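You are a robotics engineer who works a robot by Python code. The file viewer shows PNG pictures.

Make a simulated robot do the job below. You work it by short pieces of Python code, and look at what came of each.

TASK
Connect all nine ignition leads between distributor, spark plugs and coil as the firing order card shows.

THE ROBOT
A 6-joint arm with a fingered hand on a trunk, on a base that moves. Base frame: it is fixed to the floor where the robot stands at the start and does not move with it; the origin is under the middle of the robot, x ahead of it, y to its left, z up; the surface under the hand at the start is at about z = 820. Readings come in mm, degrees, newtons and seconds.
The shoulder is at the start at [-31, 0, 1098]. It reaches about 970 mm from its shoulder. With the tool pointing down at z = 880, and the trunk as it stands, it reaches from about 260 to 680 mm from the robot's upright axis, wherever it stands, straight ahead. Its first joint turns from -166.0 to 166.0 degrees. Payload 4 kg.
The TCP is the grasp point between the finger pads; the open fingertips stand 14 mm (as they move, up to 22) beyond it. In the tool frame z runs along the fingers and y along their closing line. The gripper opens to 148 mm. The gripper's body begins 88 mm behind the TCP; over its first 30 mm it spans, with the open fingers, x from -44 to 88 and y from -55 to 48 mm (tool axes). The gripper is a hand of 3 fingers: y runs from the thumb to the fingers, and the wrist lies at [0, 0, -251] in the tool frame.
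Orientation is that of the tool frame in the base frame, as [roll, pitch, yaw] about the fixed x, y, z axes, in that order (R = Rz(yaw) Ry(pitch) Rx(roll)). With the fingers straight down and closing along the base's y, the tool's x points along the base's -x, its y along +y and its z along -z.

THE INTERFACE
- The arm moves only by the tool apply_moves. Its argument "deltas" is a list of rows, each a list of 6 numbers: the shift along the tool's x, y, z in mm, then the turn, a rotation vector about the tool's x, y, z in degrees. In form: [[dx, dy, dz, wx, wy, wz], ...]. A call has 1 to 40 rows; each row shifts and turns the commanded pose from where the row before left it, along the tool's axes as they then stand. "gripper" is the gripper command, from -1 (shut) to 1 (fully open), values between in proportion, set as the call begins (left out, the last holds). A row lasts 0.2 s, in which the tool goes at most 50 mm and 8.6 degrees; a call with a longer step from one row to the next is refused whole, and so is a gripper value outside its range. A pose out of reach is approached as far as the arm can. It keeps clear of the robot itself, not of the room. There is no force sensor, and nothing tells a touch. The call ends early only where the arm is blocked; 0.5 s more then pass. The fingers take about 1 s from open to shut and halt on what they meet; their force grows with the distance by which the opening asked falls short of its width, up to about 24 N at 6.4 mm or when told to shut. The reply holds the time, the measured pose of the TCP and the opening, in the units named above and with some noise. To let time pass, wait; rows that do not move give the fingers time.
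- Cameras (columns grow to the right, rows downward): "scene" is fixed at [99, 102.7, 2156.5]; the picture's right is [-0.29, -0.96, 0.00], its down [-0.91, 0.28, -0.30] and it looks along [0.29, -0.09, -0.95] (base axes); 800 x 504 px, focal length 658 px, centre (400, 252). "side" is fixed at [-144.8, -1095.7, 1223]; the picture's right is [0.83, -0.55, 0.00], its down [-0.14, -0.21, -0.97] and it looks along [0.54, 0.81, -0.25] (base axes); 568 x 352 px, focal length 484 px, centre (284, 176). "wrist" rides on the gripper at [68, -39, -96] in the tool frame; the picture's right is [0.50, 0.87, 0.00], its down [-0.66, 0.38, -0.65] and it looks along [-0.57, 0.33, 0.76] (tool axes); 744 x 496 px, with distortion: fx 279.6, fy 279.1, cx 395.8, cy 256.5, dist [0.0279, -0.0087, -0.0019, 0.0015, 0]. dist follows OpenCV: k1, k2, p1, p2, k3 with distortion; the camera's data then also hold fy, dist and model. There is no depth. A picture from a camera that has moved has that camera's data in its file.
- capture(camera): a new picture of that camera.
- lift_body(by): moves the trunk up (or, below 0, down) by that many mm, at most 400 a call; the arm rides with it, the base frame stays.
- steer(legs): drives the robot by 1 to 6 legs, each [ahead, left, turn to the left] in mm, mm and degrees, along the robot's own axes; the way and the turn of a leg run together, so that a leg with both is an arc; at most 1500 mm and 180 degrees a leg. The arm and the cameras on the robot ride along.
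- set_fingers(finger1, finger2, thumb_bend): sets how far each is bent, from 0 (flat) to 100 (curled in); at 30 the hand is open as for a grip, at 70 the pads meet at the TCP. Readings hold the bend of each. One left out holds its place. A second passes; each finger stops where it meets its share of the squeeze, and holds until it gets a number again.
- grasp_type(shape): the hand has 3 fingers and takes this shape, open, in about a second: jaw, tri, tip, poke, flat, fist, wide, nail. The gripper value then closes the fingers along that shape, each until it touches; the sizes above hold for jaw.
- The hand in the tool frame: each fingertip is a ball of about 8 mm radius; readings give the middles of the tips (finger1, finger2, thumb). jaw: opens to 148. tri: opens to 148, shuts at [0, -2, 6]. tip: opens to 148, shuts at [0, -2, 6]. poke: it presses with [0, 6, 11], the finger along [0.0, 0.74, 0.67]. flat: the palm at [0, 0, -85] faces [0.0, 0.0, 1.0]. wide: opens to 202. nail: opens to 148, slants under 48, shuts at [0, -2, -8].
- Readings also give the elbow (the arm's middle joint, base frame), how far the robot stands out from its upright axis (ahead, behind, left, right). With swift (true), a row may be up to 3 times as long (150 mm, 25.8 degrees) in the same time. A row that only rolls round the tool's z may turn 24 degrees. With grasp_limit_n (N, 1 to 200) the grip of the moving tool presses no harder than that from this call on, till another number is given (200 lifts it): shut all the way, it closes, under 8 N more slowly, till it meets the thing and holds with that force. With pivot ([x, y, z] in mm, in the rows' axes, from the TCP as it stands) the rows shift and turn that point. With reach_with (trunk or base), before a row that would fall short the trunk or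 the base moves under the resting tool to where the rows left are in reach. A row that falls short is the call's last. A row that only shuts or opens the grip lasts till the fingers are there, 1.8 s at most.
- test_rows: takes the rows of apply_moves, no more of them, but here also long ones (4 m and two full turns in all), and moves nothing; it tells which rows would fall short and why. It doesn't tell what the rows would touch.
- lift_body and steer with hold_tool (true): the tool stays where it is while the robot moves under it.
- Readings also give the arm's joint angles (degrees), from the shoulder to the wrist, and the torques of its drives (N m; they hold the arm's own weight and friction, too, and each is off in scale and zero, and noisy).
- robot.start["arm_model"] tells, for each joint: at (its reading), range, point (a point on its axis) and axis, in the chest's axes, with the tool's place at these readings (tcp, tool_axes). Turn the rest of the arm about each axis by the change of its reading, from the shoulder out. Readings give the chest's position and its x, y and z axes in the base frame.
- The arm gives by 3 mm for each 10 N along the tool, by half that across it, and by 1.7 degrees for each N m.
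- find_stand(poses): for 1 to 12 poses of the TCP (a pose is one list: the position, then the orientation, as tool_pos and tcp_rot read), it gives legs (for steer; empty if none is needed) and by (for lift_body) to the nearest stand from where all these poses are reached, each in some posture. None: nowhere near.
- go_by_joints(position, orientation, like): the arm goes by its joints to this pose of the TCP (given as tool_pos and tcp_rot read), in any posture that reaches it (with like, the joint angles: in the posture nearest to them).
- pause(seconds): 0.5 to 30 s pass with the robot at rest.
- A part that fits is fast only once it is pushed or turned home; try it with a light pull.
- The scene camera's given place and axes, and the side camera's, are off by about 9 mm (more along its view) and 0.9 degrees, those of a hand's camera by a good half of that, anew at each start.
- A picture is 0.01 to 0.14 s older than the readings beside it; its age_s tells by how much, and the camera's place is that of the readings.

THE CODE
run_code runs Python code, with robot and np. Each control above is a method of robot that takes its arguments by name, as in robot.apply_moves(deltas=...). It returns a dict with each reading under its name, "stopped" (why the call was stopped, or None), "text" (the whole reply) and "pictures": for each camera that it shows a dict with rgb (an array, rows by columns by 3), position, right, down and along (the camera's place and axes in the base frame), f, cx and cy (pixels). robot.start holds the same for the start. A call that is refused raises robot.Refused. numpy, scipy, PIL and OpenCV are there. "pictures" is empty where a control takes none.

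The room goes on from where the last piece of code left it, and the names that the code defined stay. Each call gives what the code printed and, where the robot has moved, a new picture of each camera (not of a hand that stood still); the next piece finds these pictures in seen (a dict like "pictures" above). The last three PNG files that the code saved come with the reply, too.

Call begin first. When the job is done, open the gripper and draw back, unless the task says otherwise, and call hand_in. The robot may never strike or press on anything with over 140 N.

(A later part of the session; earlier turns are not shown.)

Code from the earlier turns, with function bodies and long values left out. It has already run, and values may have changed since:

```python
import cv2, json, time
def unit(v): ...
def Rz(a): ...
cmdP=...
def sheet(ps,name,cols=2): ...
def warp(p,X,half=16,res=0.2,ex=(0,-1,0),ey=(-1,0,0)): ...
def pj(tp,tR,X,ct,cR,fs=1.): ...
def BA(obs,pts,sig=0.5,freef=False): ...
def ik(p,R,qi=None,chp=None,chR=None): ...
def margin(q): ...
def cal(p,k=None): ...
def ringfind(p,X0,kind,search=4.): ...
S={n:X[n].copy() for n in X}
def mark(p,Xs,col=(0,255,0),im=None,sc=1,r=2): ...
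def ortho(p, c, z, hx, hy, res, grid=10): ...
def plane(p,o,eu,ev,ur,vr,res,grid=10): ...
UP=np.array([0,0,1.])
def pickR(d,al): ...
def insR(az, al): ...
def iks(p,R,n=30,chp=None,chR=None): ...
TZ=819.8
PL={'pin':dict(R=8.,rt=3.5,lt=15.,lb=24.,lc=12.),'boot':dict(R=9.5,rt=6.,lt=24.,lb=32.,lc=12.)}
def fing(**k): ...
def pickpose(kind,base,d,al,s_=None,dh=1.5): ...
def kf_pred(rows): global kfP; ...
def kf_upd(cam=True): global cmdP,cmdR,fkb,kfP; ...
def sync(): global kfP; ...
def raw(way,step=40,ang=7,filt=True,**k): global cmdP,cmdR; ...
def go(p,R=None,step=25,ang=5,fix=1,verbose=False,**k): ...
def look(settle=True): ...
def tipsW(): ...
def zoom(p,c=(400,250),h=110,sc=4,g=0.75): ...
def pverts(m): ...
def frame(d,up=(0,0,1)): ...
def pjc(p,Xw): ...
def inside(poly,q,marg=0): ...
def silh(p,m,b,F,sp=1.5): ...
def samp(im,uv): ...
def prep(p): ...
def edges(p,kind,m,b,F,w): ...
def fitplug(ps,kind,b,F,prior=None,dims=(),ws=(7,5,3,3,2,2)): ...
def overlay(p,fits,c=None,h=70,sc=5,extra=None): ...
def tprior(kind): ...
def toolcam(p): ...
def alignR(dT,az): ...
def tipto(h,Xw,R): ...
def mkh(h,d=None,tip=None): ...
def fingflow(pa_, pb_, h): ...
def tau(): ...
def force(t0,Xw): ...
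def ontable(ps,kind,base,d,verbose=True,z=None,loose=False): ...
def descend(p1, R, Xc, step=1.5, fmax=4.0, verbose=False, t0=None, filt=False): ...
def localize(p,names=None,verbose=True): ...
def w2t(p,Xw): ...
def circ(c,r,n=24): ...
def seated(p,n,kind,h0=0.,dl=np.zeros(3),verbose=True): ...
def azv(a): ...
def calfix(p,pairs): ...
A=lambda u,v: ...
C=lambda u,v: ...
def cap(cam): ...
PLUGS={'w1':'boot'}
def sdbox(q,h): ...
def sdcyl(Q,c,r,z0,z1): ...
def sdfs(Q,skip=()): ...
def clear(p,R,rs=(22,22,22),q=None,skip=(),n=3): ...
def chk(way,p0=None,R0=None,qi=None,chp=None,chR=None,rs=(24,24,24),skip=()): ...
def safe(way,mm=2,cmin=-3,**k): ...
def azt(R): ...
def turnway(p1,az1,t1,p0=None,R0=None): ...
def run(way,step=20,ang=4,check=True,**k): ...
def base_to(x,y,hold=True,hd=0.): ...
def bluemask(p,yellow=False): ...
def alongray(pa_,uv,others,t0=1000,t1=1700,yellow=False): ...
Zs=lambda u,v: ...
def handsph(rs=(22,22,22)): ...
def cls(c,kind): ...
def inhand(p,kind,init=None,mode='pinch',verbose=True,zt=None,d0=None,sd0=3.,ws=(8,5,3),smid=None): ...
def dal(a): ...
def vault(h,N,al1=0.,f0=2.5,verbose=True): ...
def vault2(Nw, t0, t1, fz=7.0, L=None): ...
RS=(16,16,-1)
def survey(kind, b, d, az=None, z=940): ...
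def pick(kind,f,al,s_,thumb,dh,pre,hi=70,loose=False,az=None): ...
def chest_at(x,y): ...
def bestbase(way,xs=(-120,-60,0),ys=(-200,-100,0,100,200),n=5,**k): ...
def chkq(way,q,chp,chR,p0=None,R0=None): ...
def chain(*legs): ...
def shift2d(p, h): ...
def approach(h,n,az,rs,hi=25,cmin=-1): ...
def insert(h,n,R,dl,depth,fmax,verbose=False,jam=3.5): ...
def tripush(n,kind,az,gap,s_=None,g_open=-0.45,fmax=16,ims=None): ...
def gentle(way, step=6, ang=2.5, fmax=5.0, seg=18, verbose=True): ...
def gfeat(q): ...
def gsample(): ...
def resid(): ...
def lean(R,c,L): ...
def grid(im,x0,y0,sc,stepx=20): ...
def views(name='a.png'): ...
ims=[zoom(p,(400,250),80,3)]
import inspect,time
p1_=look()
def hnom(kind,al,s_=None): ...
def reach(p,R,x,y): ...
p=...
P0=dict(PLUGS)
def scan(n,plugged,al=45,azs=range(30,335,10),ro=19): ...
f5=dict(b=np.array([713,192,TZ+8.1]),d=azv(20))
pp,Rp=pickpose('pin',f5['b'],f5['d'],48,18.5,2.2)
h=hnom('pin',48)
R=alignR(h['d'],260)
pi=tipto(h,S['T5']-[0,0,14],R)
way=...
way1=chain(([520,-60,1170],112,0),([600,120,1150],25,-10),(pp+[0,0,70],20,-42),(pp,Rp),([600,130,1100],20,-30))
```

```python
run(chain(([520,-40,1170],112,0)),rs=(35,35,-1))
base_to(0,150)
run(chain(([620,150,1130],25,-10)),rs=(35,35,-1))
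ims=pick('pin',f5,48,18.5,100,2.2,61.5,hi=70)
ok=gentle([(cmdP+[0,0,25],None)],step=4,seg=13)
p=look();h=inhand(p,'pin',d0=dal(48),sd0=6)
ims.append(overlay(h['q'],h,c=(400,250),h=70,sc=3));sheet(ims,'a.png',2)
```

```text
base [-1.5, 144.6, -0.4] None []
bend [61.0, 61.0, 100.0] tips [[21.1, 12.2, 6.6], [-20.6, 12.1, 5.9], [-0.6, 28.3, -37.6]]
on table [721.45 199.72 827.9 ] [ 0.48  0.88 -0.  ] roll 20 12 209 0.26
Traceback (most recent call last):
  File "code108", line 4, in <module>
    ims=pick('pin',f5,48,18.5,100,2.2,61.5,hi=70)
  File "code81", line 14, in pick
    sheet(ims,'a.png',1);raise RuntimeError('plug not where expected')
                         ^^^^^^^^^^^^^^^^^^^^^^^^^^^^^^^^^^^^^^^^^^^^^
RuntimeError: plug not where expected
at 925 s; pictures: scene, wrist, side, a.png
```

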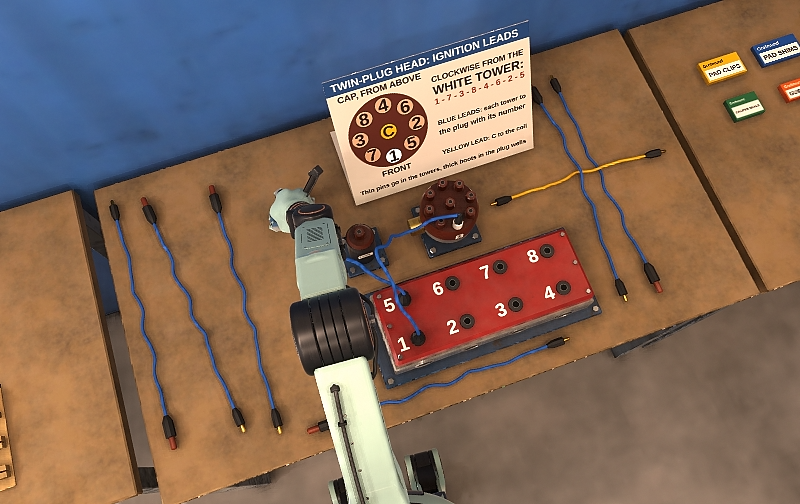

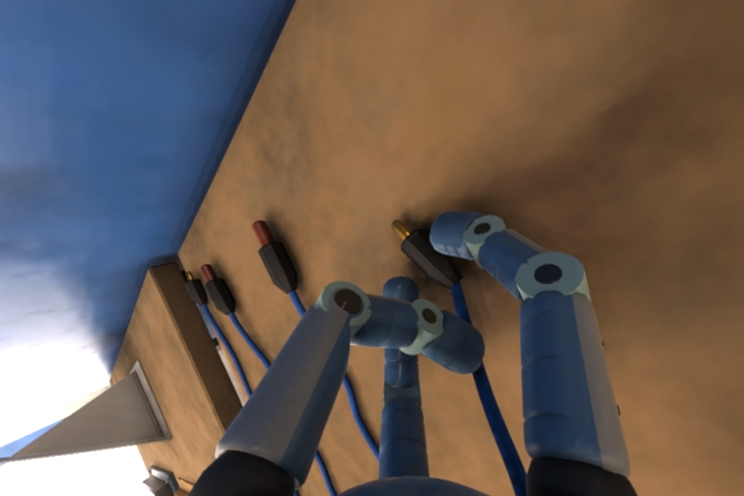

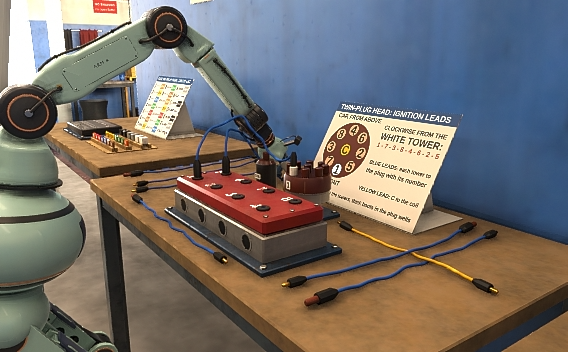

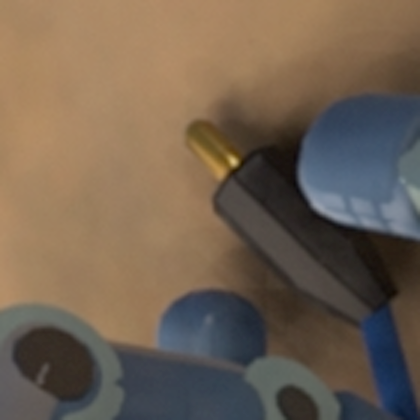

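```python
def refind(p,kind,b,d,r=10,st=5,loose=False,das=(0,)):
    m=PL[kind];out=[];d=unit([d[0],d[1],0]);e=np.cross(UP,d)
    pr=lambda b,F:[(b[2]-TZ-m['R'])/(1.5 if loose else 0.4),F[2,2]/(0.08 if loose else 0.015)]
    for u in np.arange(-r,r+.1,st):
        for v in np.arange(-r,r+.1,st):
          for da in das:
            try: out.append(fitplug(p,kind,np.array([b[0],b[1],TZ+m['R']])+d*u+e*v,frame(Rz(da)@d),pr,ws=(7,4,2)))
            except Exception as ex: pass
    f=max(out,key=lambda f:f['n']-30*f['rms'])
    return ontable(p,kind,f['b'],f['d'],loose=loose)
p=look();t_=time.time();f=refind(p,'pin',f5['b'],f5['d']);print(time.time()-t_,np.degrees(np.arctan2(f['d'][1],f['d'][0])),cmdP)
a=cap('scene')
sheet([overlay(p,f,c=(420,250),h=70,sc=3),cv2.resize(ortho(p,(700,185),828,50,50,0.25,10),(420,420))],'a.png',2)
```

```text
on table [701.49 194.14 827.86] [-0.38  0.92 -0.  ] roll 15 42 261 0.27
5.88327431678772 112.40435284001501 [698.29 187.17 853.76]
at 925 s; pictures: scene, wrist, side, a.png
```

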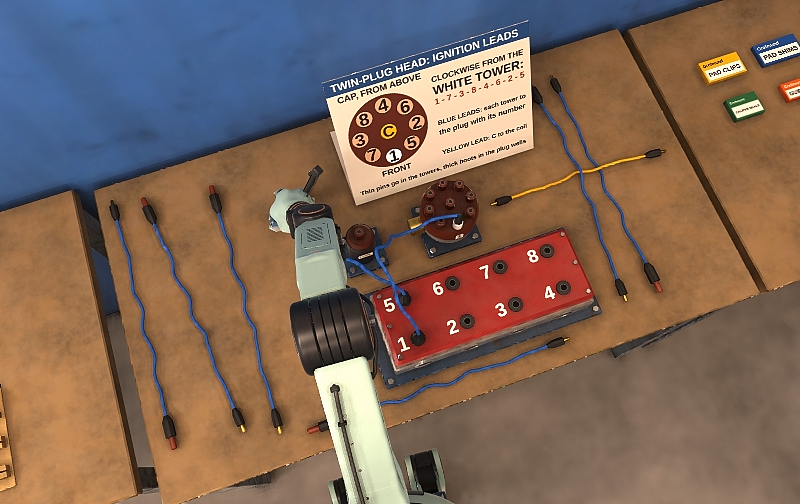

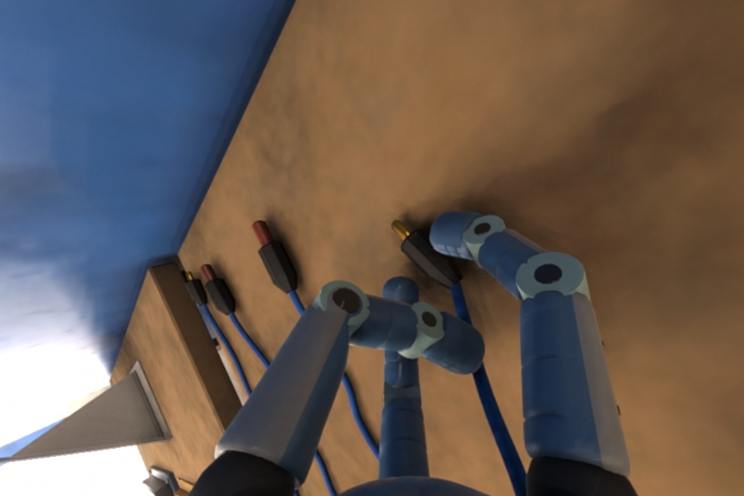

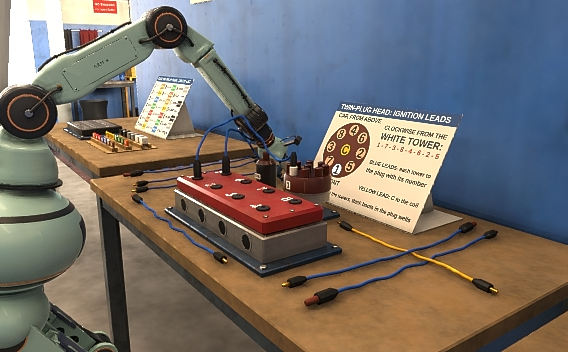

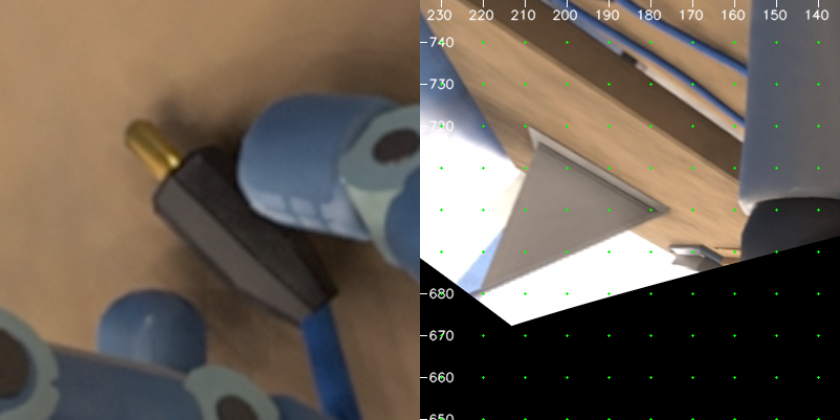

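```python
r=robot.capture(camera='wrist');q=r['pictures']['wrist'];print({k:v for k,v in q.items() if k!='rgb'});print(r['text'])
print({k:v for k,v in p.items() if k!='rgb'})
```

```text
{'position': array([689.2, 112.2, 949.9]), 'right': array([-0.43, -0.69, -0.58]), 'down': array([-0.9 ,  0.36,  0.23]), 'along': array([ 0.05,  0.62, -0.78]), 'f': 279.6, 'cx': 395.8, 'cy': 256.5, 'fy': 279.1, 'dist': array([ 0.03, -0.01, -0.  ,  0.  ,  0.  ]), 'model': 'radial', 'age_s': 0.034}
taken
{'position': array([696.77, 104.31, 958.81]), 'right': array([ 0.25, -0.96,  0.12]), 'down': array([-0.7 , -0.26, -0.67]), 'along': array([ 0.67,  0.09, -0.73]), 'f': 279.6, 'cx': 395.8, 'cy': 256.5, 'fy': 279.1, 'dist': array([ 0.03, -0.01, -0.  ,  0.  ,  0.  ]), 'model': 'radial', 'age_s': 0.034, 'tips': array([[ 21.1,  12.2,   6.6],
       [-20.6,  12.1,   5.9],
       [ -0.6,  28.3, -37.6]]), 'q': [1.5, 45.6, 0.0, 86.6, 93.9, 14.8, 69.4], 'tp': array([698.29, 187.17, 853.76]), 'tR': array([[ 0.35, -0.7 ,  0.63],
       [-0.94, -0.26,  0.23],
       [-0.  , -0.67, -0.74]]), 'g': array([[[ 92.04, 123.9 , 167.39],
        [ 92.16, 123.69, 167.05],
        [ 92.72, 123.95, 167.38],
        ...,
        [120.11,  93.35,  68.21],
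        [120.75,  93.75,  68.27],
        [120.91,  93.4 ,  67.78]],

       [[ 92.61, 123.63, 167.44],
        [ 92.7 , 123.61, 167.07],
        [ 92.95, 123.58, 167.14],
        ...,
        [120.83,  93.86,  68.39],
        [121.28,  94.18,  68.64],
        [121.39,  93.86,  68.27]],

       [[ 93.05, 123.79, 167.73],
        [ 93.2 , 123.79, 167.46],
        [ 92.92, 122.97, 166.97],
        ...,
        [121.76,  94.25,  68.54],
        [121.6 ,  93.97,  68.36],
        [121.55,  93.81,  68.21]],

       ...,

       [[254.91, 254.91, 254.87],
        [254.98, 254.98, 254.89],
        [255.  , 255.  , 254.89],
        ...,
        [159.69, 123.21,  87.62],
        [159.36, 122.46,  87.21],
        [159.49, 122.52,  87.36]],

       [[254.91, 255.  , 255.  ],
        [254.96, 255.  , 254.98],
        [254.91, 255.  , 254.89],
        ...,
        [159.89, 123.42,  88.11],
        [159.84, 123.03,  88.06],
        [159.39, 122.73,  87.88]],

       [[254.64, 255.  , 255.  ],
        [254.82, 255.  , 254.91],
        [254.65, 255.  , 254.65],
        ...,
        [159.69, 123.84,  88.34],
        [159.78, 123.36,  88.45],
        [159.54, 122.84,  88.34]]], shape=(496, 744, 3), dtype=float32)}
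at 925 s; pictures: none, as the robot has not moved
```

```python
cR=p1_['tR'].T@np.array([p1_['right'],p1_['down'],p1_['along']]).T;print(cR)
import types,copy,builtins
def gnames(co):
    s=set(co.co_names)
    for c_ in co.co_consts:
        if isinstance(c_,types.CodeType): s|=gnames(c_)
    return s
G=globals();used={}
for k_,v_ in list(G.items()):
    if isinstance(v_,types.FunctionType) and v_.__globals__ is G:
        for n_ in gnames(v_.__code__):
            if n_ in G and not isinstance(G[n_],(types.ModuleType,)) and not callable(G[n_]): used.setdefault(n_,[]).append(k_)
print({k:v[:3] for k,v in used.items()})
print([k for k,v in G.items() if isinstance(v,types.FunctionType) and v.__globals__ is G])
p=look();f=refind(p,'pin',f5['b'],f5['d'],r=5);print(np.degrees(np.arctan2(f['d'][1],f['d'][0])),cmdP)
sheet([overlay(p,f,c=(420,250),h=70,sc=3),cv2.resize(ortho(p,(700,185),828,50,50,0.25,10),(420,420))],'a.png',2)
```

```text
[[ 0.5  -0.66 -0.57]
 [ 0.87  0.37  0.33]
 [-0.   -0.66  0.76]]
{'T': ['camR', 'mkrows', 'path'], 'last': ['upd', 'tips', 'P'], 'robot': ['grip', 'path', 'test'], 'kfP': ['sync', 'go', 'kf_pred'], 'cmdP': ['path', 'go', 'rel'], 'cmdR': ['path', 'go', 'test'], 'fkb': ['go', 'kf_upd'], 'shots': ['snap', 'BA'], 'am': ['fk'], 'PT': ['fk'], 'JI': ['fk', 'ik', 'margin'], 'AX': ['fk'], 'q0': ['fk'], 'tN': ['campose', 'BA'], 'RN': ['campose', 'BA'], 'K0': ['pj', 'pjc'], 'D0': ['pj', 'pjc'], 'RNG': ['margin'], 'D': ['cal'], 'ct': ['cal', 'toolcam', 'inhand'], 'cR': ['cal', 'toolcam'], 'pi': ['ringfind', 'pverts', 'circ'], 'UP': ['pickR', 'insR', 'alignR'], 'TZ': ['pickpose', 'tprior', 'ontable'], 'PL': ['pickpose', 'fitplug', 'tprior'], 'LOG': ['kf_upd'], 'FIX': ['cap'], 'S': ['localize', 'seated', 'calfix'], 'cO': ['sdfs'], 'cU': ['sdfs'], 'cY':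 ['sdfs'], 'cN': ['sdfs'], 'PLUGS': ['sdfs', 'tripush', 'scan'], 'HR': ['sdfs'], 'HC': ['sdfs'], 'GS': ['gsample'], 'RS': ['scan'], 'P0': ['scan']}
['crop', 'Rof', 'rpyof', 'rv', 'unit', 'camR', 'KD', 'ray', 'onz', 'proj', 'tri', 'A', 'C', 'B', 'upd', 'grip', 'tips', 'P', 'RR', 'sync', 'mkrows', 'path', 'go', 'rel', 'test', 'Rz', 'snap', 'fk', 'rep', 'campose', 'meas', 'raw', 'sheet', 'warp', 'pj', 'BA', 'ik', 'margin', 'chk', 'cal', 'ringfind', 'look', 'mark', 'ortho', 'plane', 'pickR', 'insR', 'iks', 'fing', 'pickpose', 'kf_pred', 'kf_upd', 'tipsW', 'zoom', 'pverts', 'frame', 'pjc', 'inside', 'silh', 'samp', 'prep', 'cls', 'edges', 'fitplug', 'overlay', 'tprior', 'toolcam', 'inhand', 'alignR', 'tipto', 'cap', 'mkh', 'safe', 'fingflow', 'tau', 'force', 'ontable', 'descend', 'localize', 'w2t', 'circ', 'seated', 'azv', 'calfix', 'sdbox', 'sdcyl', 'sdfs', 'handsph', 'clear', 'azt', 'turnway', 'run', 'base_to', 'bluemask', 'alongray', 'Zs', 'dal', 'vault', 'vault2', 'survey', 'pick', 'chest_at', 'bestbase', 'chkq', 'chain', 'shift2d', 'approach', 'insert', 'tripush', 'gentle', 'gfeat', 'gsample', 'resid', 'lean', 'grid', 'views', 'fn', 'hnom', 'reach', 'scan', 'refind', 'gnames']
on table [710.13 193.97 827.58] [ 0.92  0.39 -0.  ] roll -3 103 152 0.20
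22.92398971129678 [698.29 187.17 853.76]
at 926 s; pictures: scene, wrist, side, a.png
```

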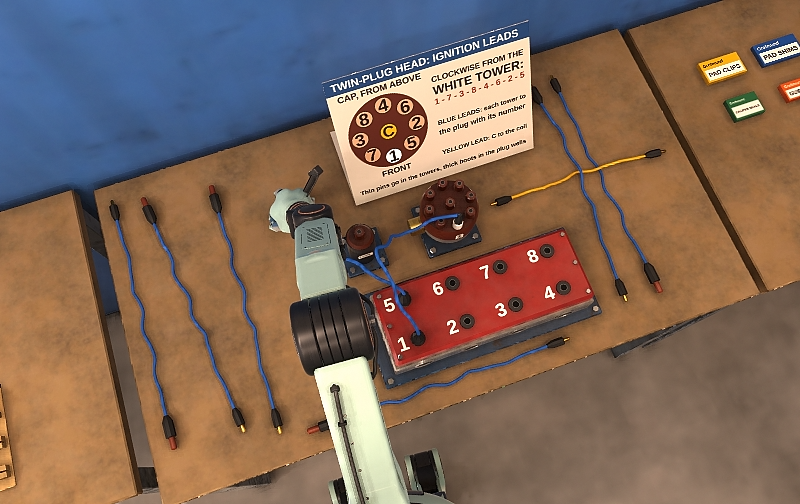

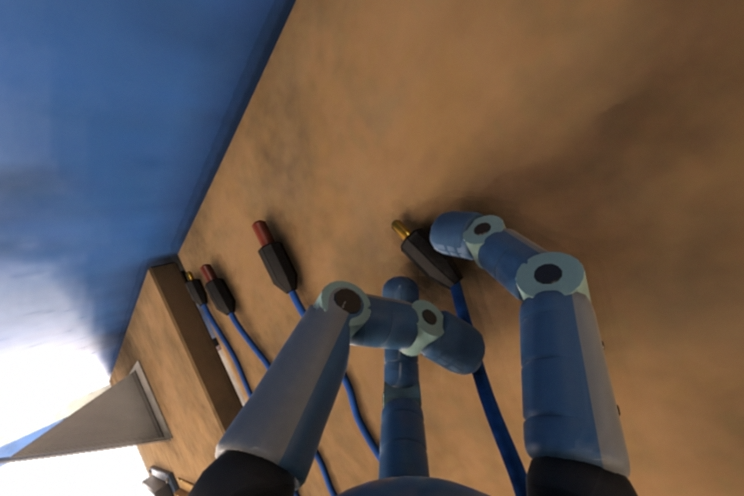

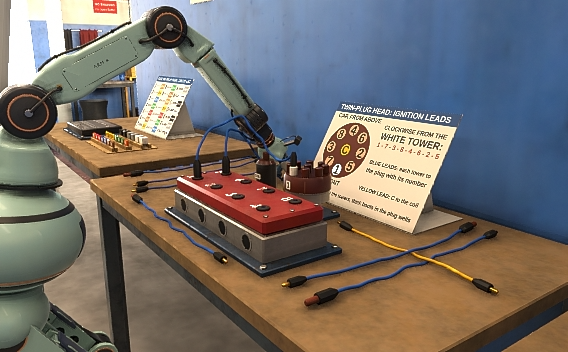

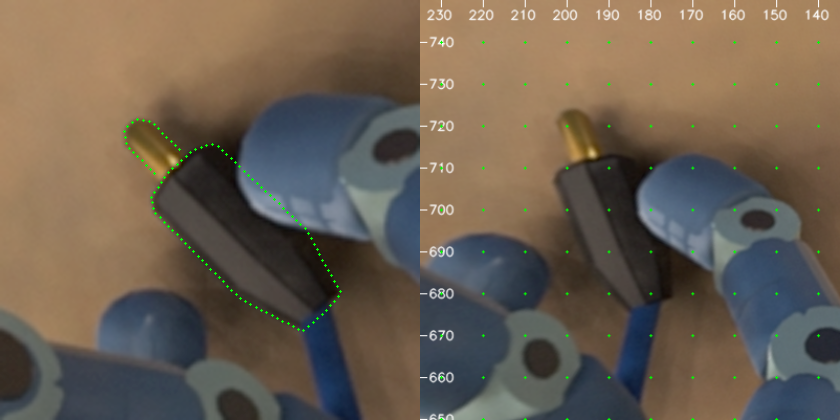

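```python
CONST={k:copy.deepcopy(G[k]) for k in ['am','PT','JI','AX','q0','tN','RN','K0','D0','RNG','ct','cR','UP','TZ','PL','FIX','S','cO','cU','cY','cN','HR','HC']}
def restore(): G.update(copy.deepcopy(CONST))
def pinch(kind,g,al,s_,dh,rs=(24,24,-1)):
    pp,Rp=pickpose(kind,g['b'],g['d'],al,s_=s_,dh=dh)
    print('clear',clear(pp,Rp,rs,ik(pp,Rp)[0],skip=('table',)))
    go(pp+[0,0,11],Rp,step=2,ang=1.5,fix=0);go(pp+[0,0,9],Rp,step=2,fix=0);go(pp+[0,0,7],Rp,step=2,fix=0)
    ok,F=descend(pp,Rp,pp,step=1.2,fmax=3.);print('down',ok,F,'left %.1f'%(cmdP[2]-pp[2]))
    if cmdP[2]-pp[2]>2.6: raise RuntimeError('stopped high')
    fing(finger1=70,finger2=70)
def pick(kind,f,al,s_,thumb,dh,pre,hi=70,loose=False,az=None,tol=9):
    pp,Rp=pickpose(kind,f['b'],f['d'],al,s_=s_,dh=dh);a,t=azt(Rp);az=a if az is None else az
    fing(finger1=pre,finger2=pre,thumb_bend=thumb);rs=(24,24,-1 if thumb>90 else 30)
    run(turnway(pp+[0,0,hi],az,t),rs=rs);run([(pp+[0,0,26],Rp)],step=10,rs=rs);go(pp+[0,0,17],Rp,step=3,fix=1);p=look()
    g=refind(p,kind,f['b'],f['d'],r=5,loose=loose);ims=[overlay(p,g,c=(420,260),h=80,sc=3)]
    if np.linalg.norm(g['b']-f['b'])>tol or g['d']@f['d']<0.975 or g['n']<45:
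        sheet(ims,'a.png',1);raise RuntimeError('plug not where expected')
    pinch(kind,g,al,s_,dh,rs);return ims
pinch('pin',f,48,18.5,2.2)
ok=gentle([(cmdP+[0,0,25],None)],step=4,seg=13)
p=look();h=inhand(p,'pin',d0=dal(48),sd0=6)
sheet([overlay(h['q'],h,c=(400,250),h=70,sc=4)],'a.png',1)
```

```text
clear [(41.5, 'card', 'cam'), (41.9, 'coil', 'wrist'), (99.6, 'head', 'wrist')]
down True [0.13 0.18 0.49] left 0.0
bend [64.0, 65.0, 100.0] tips [[13.8, 5.7, 9.9], [-14.4, 4.9, 9.3], [-0.6, 28.3, -37.6]]
felt [0.6, 0.5]
in hand: tip [ -1.18 -16.78  36.34] al 46.2 yaw -0.3 s 20.2 off [ 1.2 -2.5 -2.6] n 101 155 rms 0.28 tipd [15.2, 13.0, 22.1] | W [729.17 203.12 851.36] [ 0.92  0.4  -0.03]
at 936 s; pictures: scene, wrist, side, a.png
```

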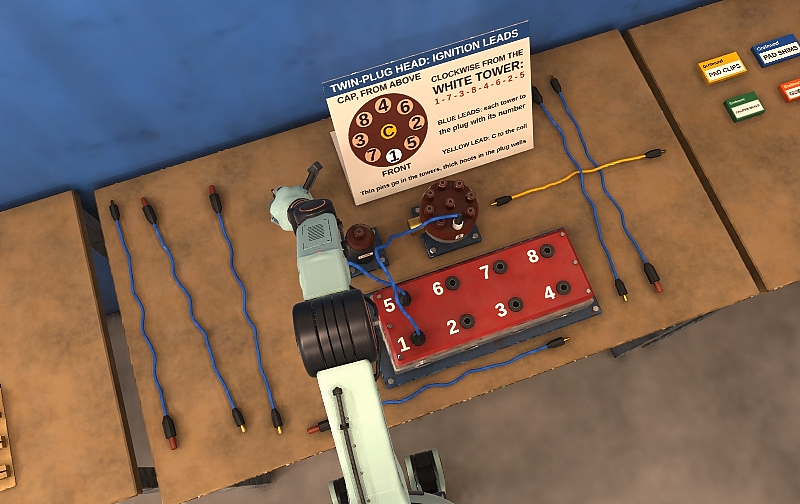

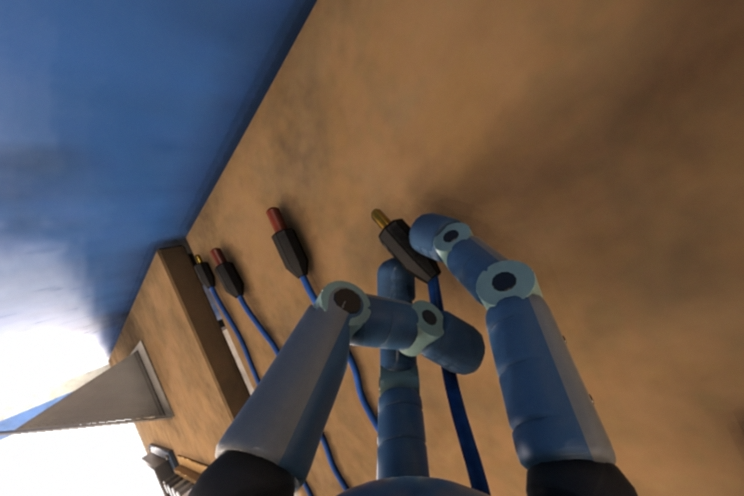

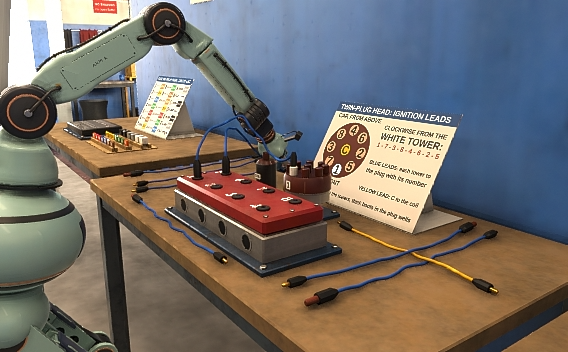

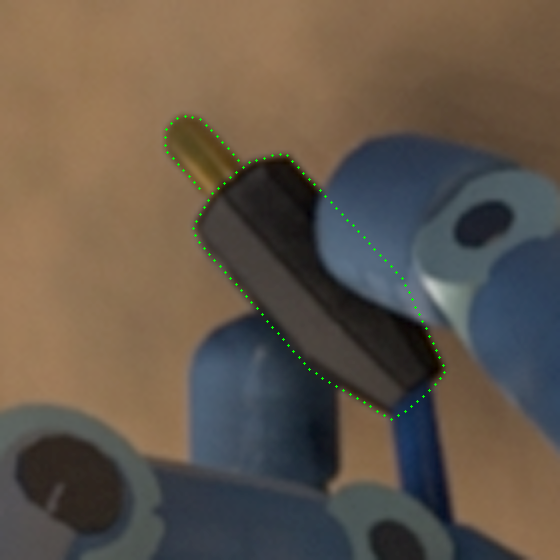

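```python
h5=h
way=chain((cmdP+[-25,-5,70],25,-35),([620,150,1060],30,-15),([540,90,1180],40,0),([450,30,1270],50,0))
print(safe(way,rs=RS));ok=gentle(way,step=12,ang=4,seg=45,fmax=4);print(ok,cmdP)
```

```text
{'q': [16.0, 10.0, 0.0, 64.0, 2.0, 97.0, 115.0], 'margin': 17.7, 'err': 0.0, 'jump': 16.2, 'clear': [(52.8, 'table', 'finger'), (55.5, 'card', 'cam'), (64.5, 'coil', 'finger')]}
felt [0.7, 0.6, 0.6, 0.7, 0.8, 0.7, 0.3, 0.4, 0.6, 0.8, 0.7, 0.8, 0.6, 0.7]
True [ 449.15   30.04 1269.92]
at 953 s; pictures: scene, wrist, side
```

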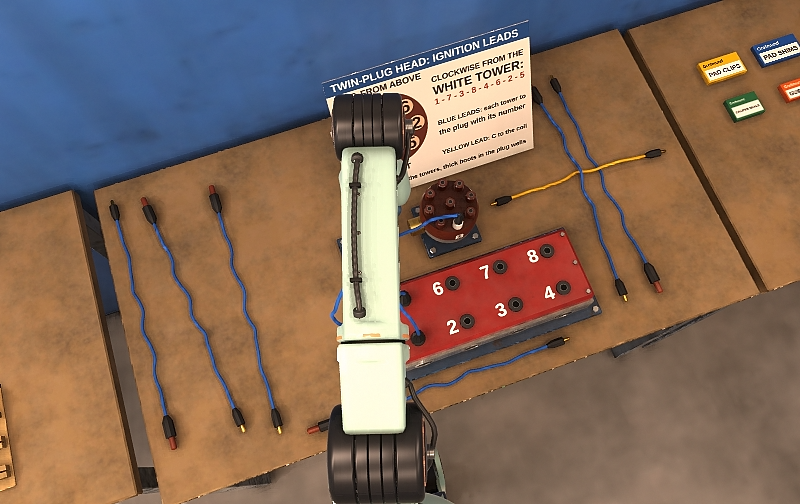

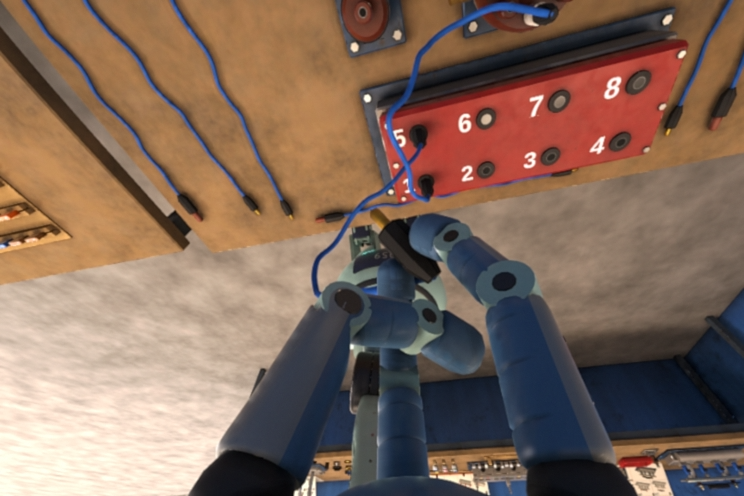

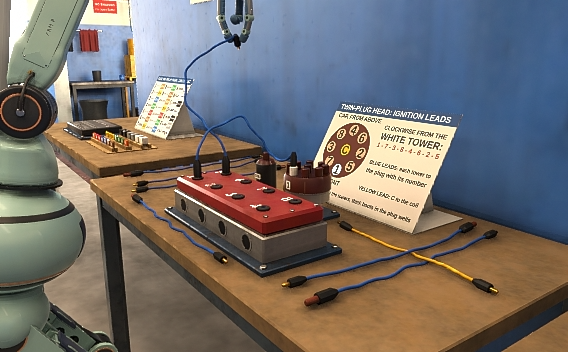

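```python
def spinway(p,az0,az1,c=180,L=0):
    n=max(1,int(np.ceil(abs(az1-az0)/24)))
    return [(np.array(p,float),lean(insR(az0+(az1-az0)*i/n,0),c,L)) for i in range(n+1)]
for pq in ([400,20,1340],[350,20,1345],[320,20,1345]):
    for L in (0,10,18):
        c_=chk(spinway(pq,50,260,170,L),rs=RS);print(pq,L,c_['q'],c_['margin'],c_['err'],c_['jump'],(spinway(pq,50,260,170,L)[-1][1][:,2]))
```

```text
[400, 20, 1340] 0 [20.0, 6.0, 0.0, 58.0, 3.0, 108.0, -99.0] 7.4 0.0 7.8 [ 0.  0. -1.]
[400, 20, 1340] 10 [21.0, -2.0, 0.0, 69.0, 5.0, 94.0, -100.0] 18.9 0.0 7.8 [ 0.17 -0.03 -0.98]
[400, 20, 1340] 18 [22.0, -8.0, 0.0, 78.0, 7.0, 84.0, -101.0] 21.6 0.0 7.8 [ 0.3  -0.05 -0.95]
[350, 20, 1345] 0 [23.0, -2.0, 0.0, 68.0, 4.0, 106.0, -102.0] 9.2 0.0 7.8 [ 0.  0. -1.]
[350, 20, 1345] 10 [25.0, -9.0, 0.0, 77.0, 6.0, 94.0, -103.0] 19.0 0.0 7.8 [ 0.17 -0.03 -0.98]
[350, 20, 1345] 18 [26.0, -15.0, 0.0, 84.0, 9.0, 85.0, -105.0] 20.8 0.0 7.8 [ 0.3  -0.05 -0.95]
[320, 20, 1345] 0 [25.0, -6.0, 0.0, 73.0, 4.0, 105.0, -104.0] 10.1 0.0 7.8 [ 0.  0. -1.]
[320, 20, 1345] 10 [27.0, -13.0, 0.0, 82.0, 7.0, 94.0, -106.0] 19.2 0.0 7.8 [ 0.17 -0.03 -0.98]
[320, 20, 1345] 18 [30.0, -19.0, 0.0, 88.0, 10.0, 85.0, -108.0] 20.7 0.0 7.8 [ 0.3  -0.05 -0.95]
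at 953 s; pictures: none, as the robot has not moved
```

```python
pq=np.array([385,25,1350.]);way=spinway(pq,50,260,170,10);print(safe(way,rs=RS))
ok=gentle(way[:1],step=8,ang=3,seg=20,fmax=2.5);ims=[]
def sidez(c=(235,60),h=60,sc=4):
    b=cap('side');u0=max(0,c[0]-h);v0=max(0,c[1]-h);return cv2.resize(b['rgb'][v0:v0+2*h,u0:u0+2*h],None,fx=sc,fy=sc,interpolation=cv2.INTER_CUBIC)
if ok:
    for i in (3,6,9):
        ok=gentle(way[i-2:i+1],step=8,ang=6,seg=30,fmax=3)
        ims.append(cv2.resize(look()['rgb'],(600,400)))
        if not ok: break
    sheet(ims,'a.png',3)
```

```text
{'q': [21.0, -4.0, 0.0, 70.0, 5.0, 96.0, -100.0], 'margin': 18.6, 'err': 0.0, 'jump': 7.8, 'clear': [(294.2, 'plug w5', 'finger'), (310.0, 'plug w1', 'finger'), (315.0, 'plug T1', 'finger')]}
felt [0.6, 0.4, 0.7, 0.3, 0.6, 0.6]
felt [0.2, 0.3, 0.2, 0.5, 0.5, 0.4, 0.3, 0.6, 0.6]
felt [0.6, 0.3, 0.5, 0.6, 0.6, 0.2, 0.7, 0.5, 0.5]
felt [0.2, 0.6, 0.5, 0.4, 0.6, 0.7, 0.3, 0.2, 0.8]
at 986 s; pictures: scene, wrist, side, a.png
```

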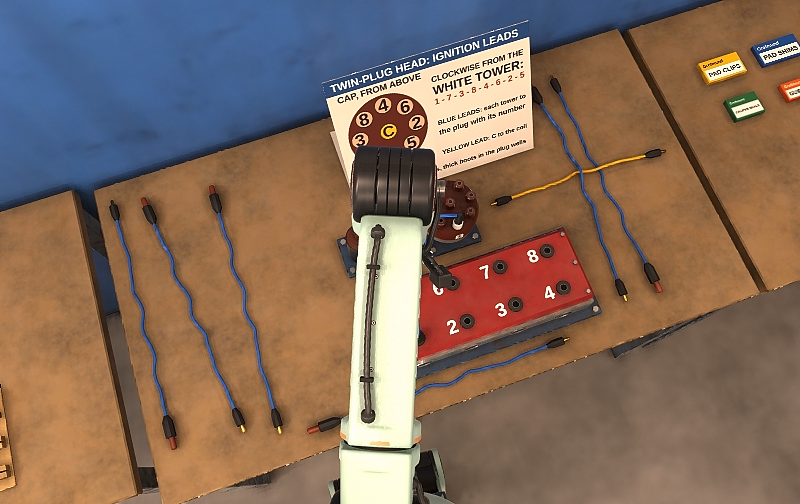

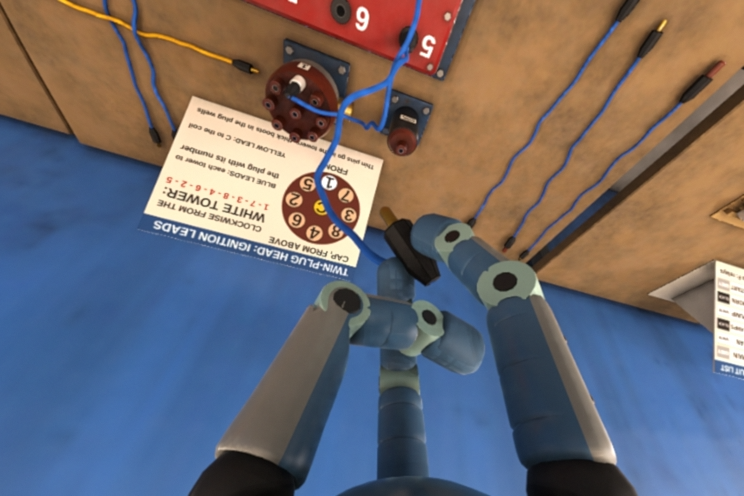

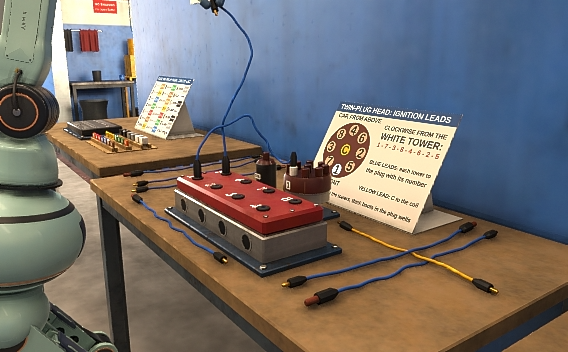

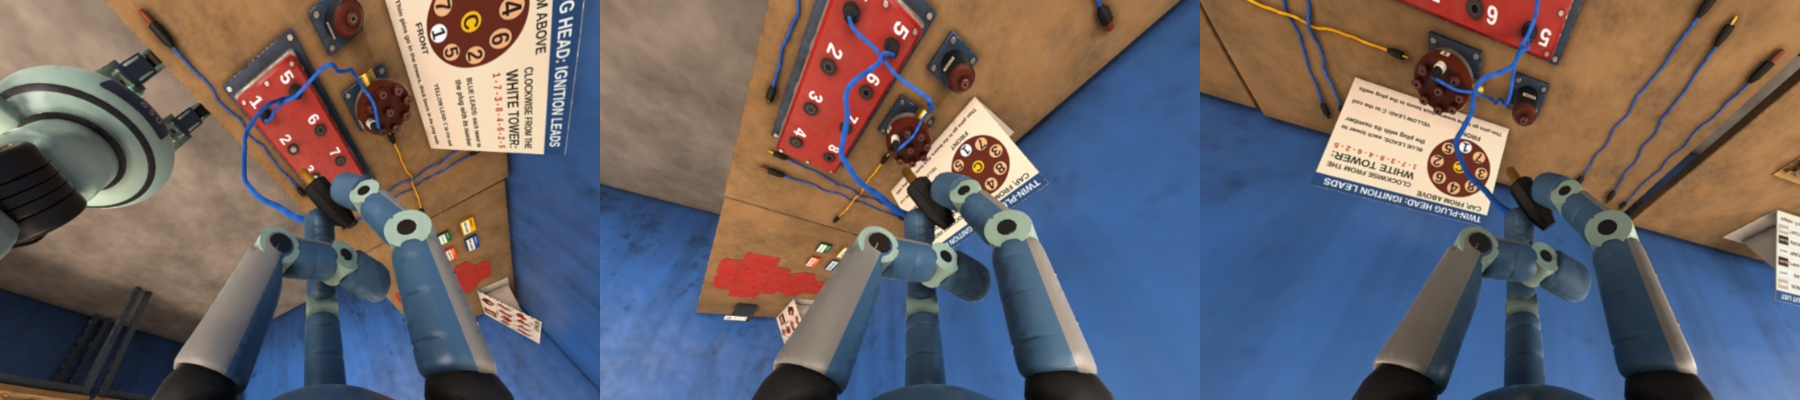

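```python
h=h5;R=alignR(h['d'],260);pin_=tipto(h,S['T5']-[0,0,14],R)
way=chain(([450,-80,1290],260,15),([505,-170,1200],260,46),(pin_+[0,0,90],R),(pin_,R))
print(bestbase(way,xs=(0,),ys=(-100,-50,0,50,145)))
ok=gentle(way[:1],step=12,ang=4,seg=40,fmax=3)
base_to(0,0)
way=chain(([505,-170,1200],260,46),(pin_+[0,0,110],R));print(safe(way+[(pin_,R)],rs=RS))
ok=gentle(way,step=12,ang=4,seg=40,fmax=3);views()
```

```text
[(18, 0, -100, [27.0, 36.0, 0.0, 85.0, 49.0, 76.0, -131.0]), (15, 0, -50, [32.0, 40.0, 0.0, 78.0, 47.0, 81.0, -131.0]), (9, 0, 0, [36.0, 45.0, 0.0, 69.0, 45.0, 87.0, -131.0]), (2, 0, 50, [39.0, 50.0, 0.0, 59.0, 44.0, 93.0, -130.0]), (-114, 0, 145, [45.0, 57.0, 0.0, 2.0, 48.0, 129.0, -100.0])]
felt [0.8, 0.8, 0.4, 0.4]
base [1.2, 0.3, 0.1] None []
{'q': [36.0, 45.0, 0.0, 70.0, 45.0, 86.0, -131.0], 'margin': 9.2, 'err': 0.0, 'jump': 5.5, 'clear': [(16.2, 'plug T1', 'finger'), (17.3, 'towers', 'finger'), (36.5, 'cap', 'finger')]}
felt [1.0, 0.9, 1.0, 0.4, 0.8, 0.8, 0.7]
at 1002 s; pictures: scene, wrist, side, a.png
```

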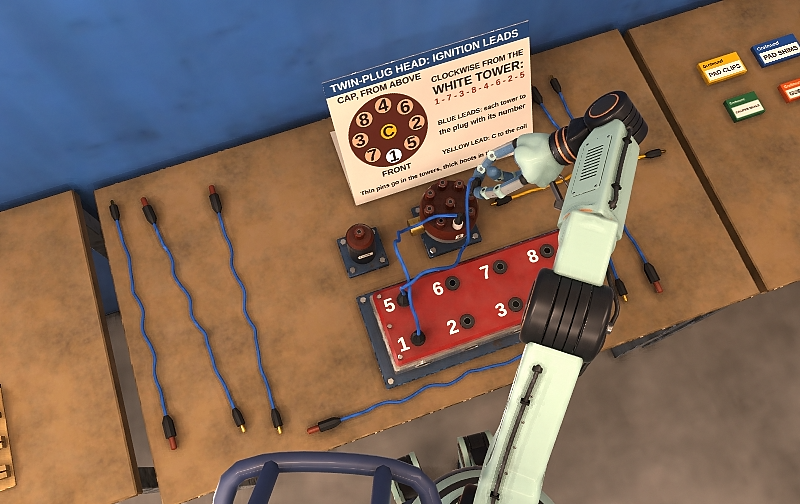

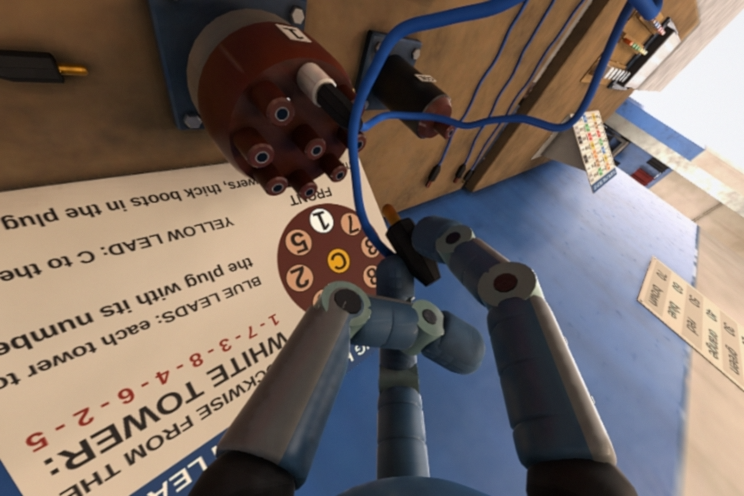

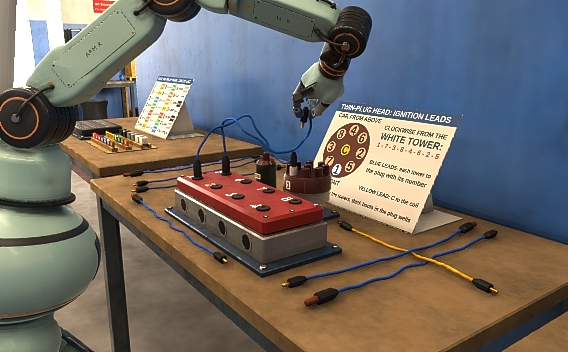

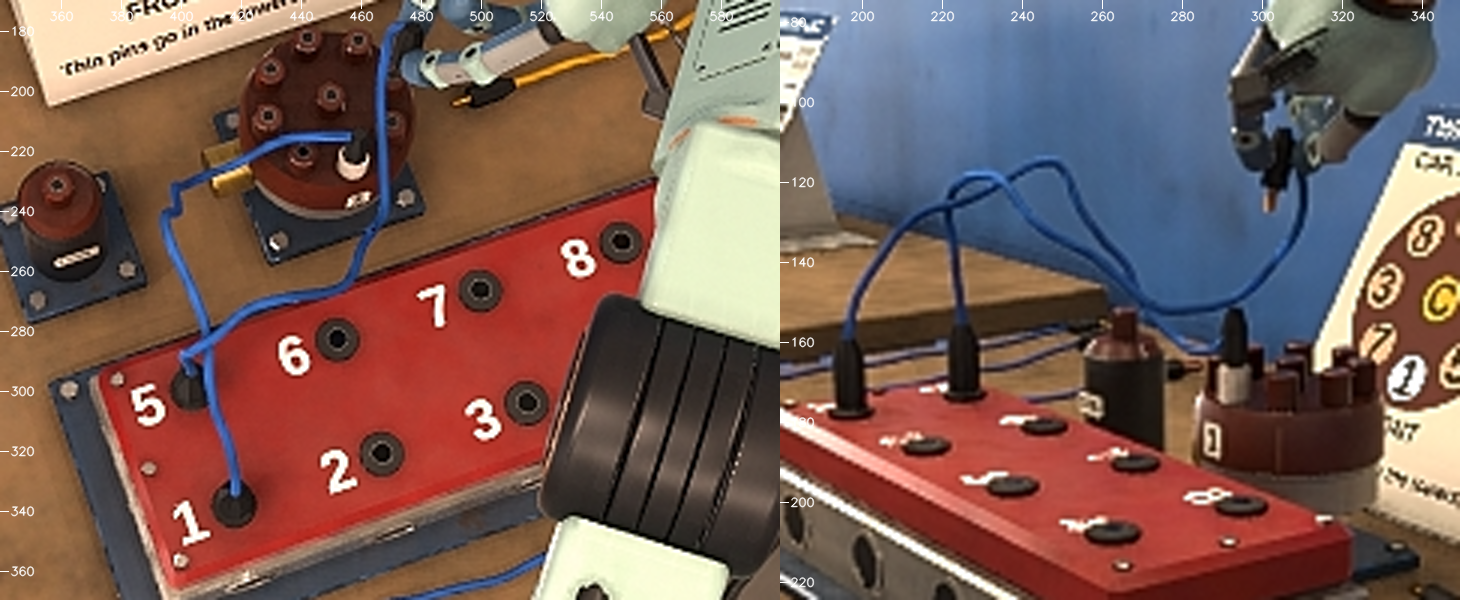

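```python
base_to(0,-110)
way=[(tipto(h,[500,-260,1060],R),R),(tipto(h,[490,-255,985],R),R)];print(safe(way+[(tipto(h,S['T5']+[0,0,25],R),R)],rs=RS))
ok=gentle(way,step=10,ang=4,seg=30,fmax=3);views()
```

```text
base [1.7, -109.4, 0.4] None []
{'q': [27.0, 33.0, 0.0, 84.0, 49.0, 79.0, -128.0], 'margin': 21.1, 'err': 0.0, 'jump': 3.1, 'clear': [(24.6, 'plug T1', 'finger'), (56.0, 'towers', 'finger'), (75.5, 'cap', 'finger')]}
felt [0.3, 0.6, 0.6, 0.6, 0.9, 0.8, 0.7]
at 1012 s; pictures: scene, wrist, side, a.png
```

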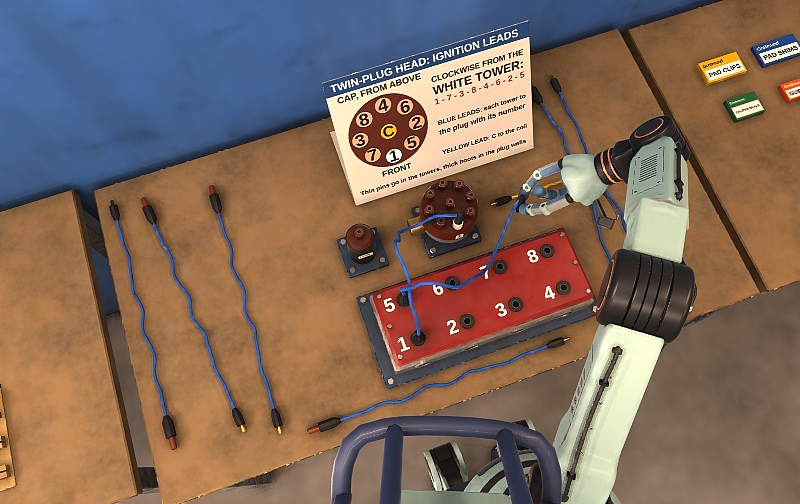

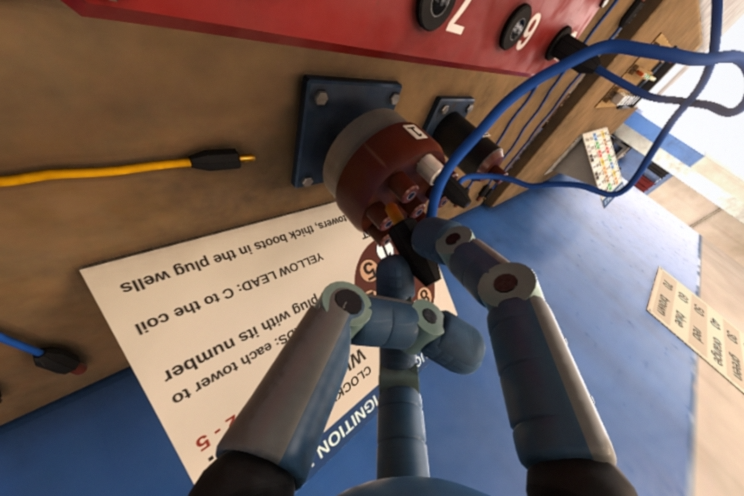

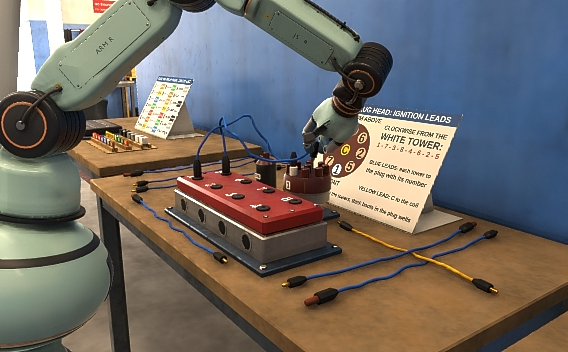

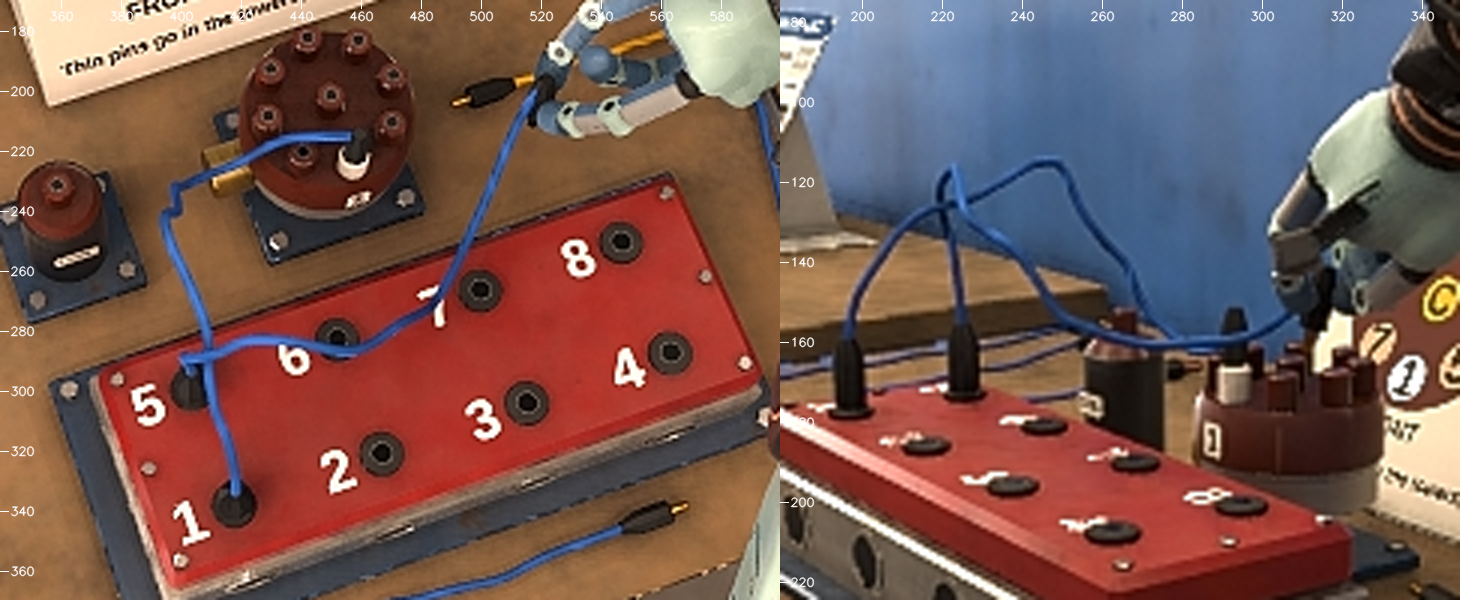

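```python
ok=gentle([(tipto(h,[550,-255,975],R),R),(tipto(h,S['T5']+[6,-25,20],R),R)],step=8,ang=4,seg=30,fmax=3)
R,dl,p,sh=approach(h,'T5',260,RS,hi=20)
h2=inhand(p,'pin',h,d0=h['d'],sd0=2.5)
sheet([overlay(h2['q'],h,c=(400,230),h=60,sc=5,extra=w2t(p,circ(S['T5']-dl,4))),overlay(h2['q'],h2,c=(400,230),h=60,sc=5)],'b.png',2);views()
```

```text
felt [0.3, 0.4, 0.5, 0.8, 0.5, 0.8]
{'q': [27.0, 36.0, 0.0, 86.0, 50.0, 76.0, -131.0], 'margin': 36.7, 'err': 0.0, 'jump': 4.5, 'clear': [(16.2, 'plug T1', 'finger'), (19.2, 'towers', 'finger'), (38.5, 'cap', 'finger')]}
rings [('T2', [0.0, 0.4]), ('T5', [0.1, 0.6])] -> true minus believed [ 0.1  -0.27 -0.14]
shift px [ 0.79 -2.44  0.25]
in hand: tip [  5.36 -13.4   40.3 ] al 45.2 yaw 8.2 s 21.3 off [ 0.2 -6.6 -6.7] n 77 155 rms 0.27 tipd [13.3, 15.3, 30.2] | W [ 517.08 -164.02  963.69] [-0.14  0.05 -0.99]
at 1024 s; pictures: scene, wrist, side, b.png, a.png
```

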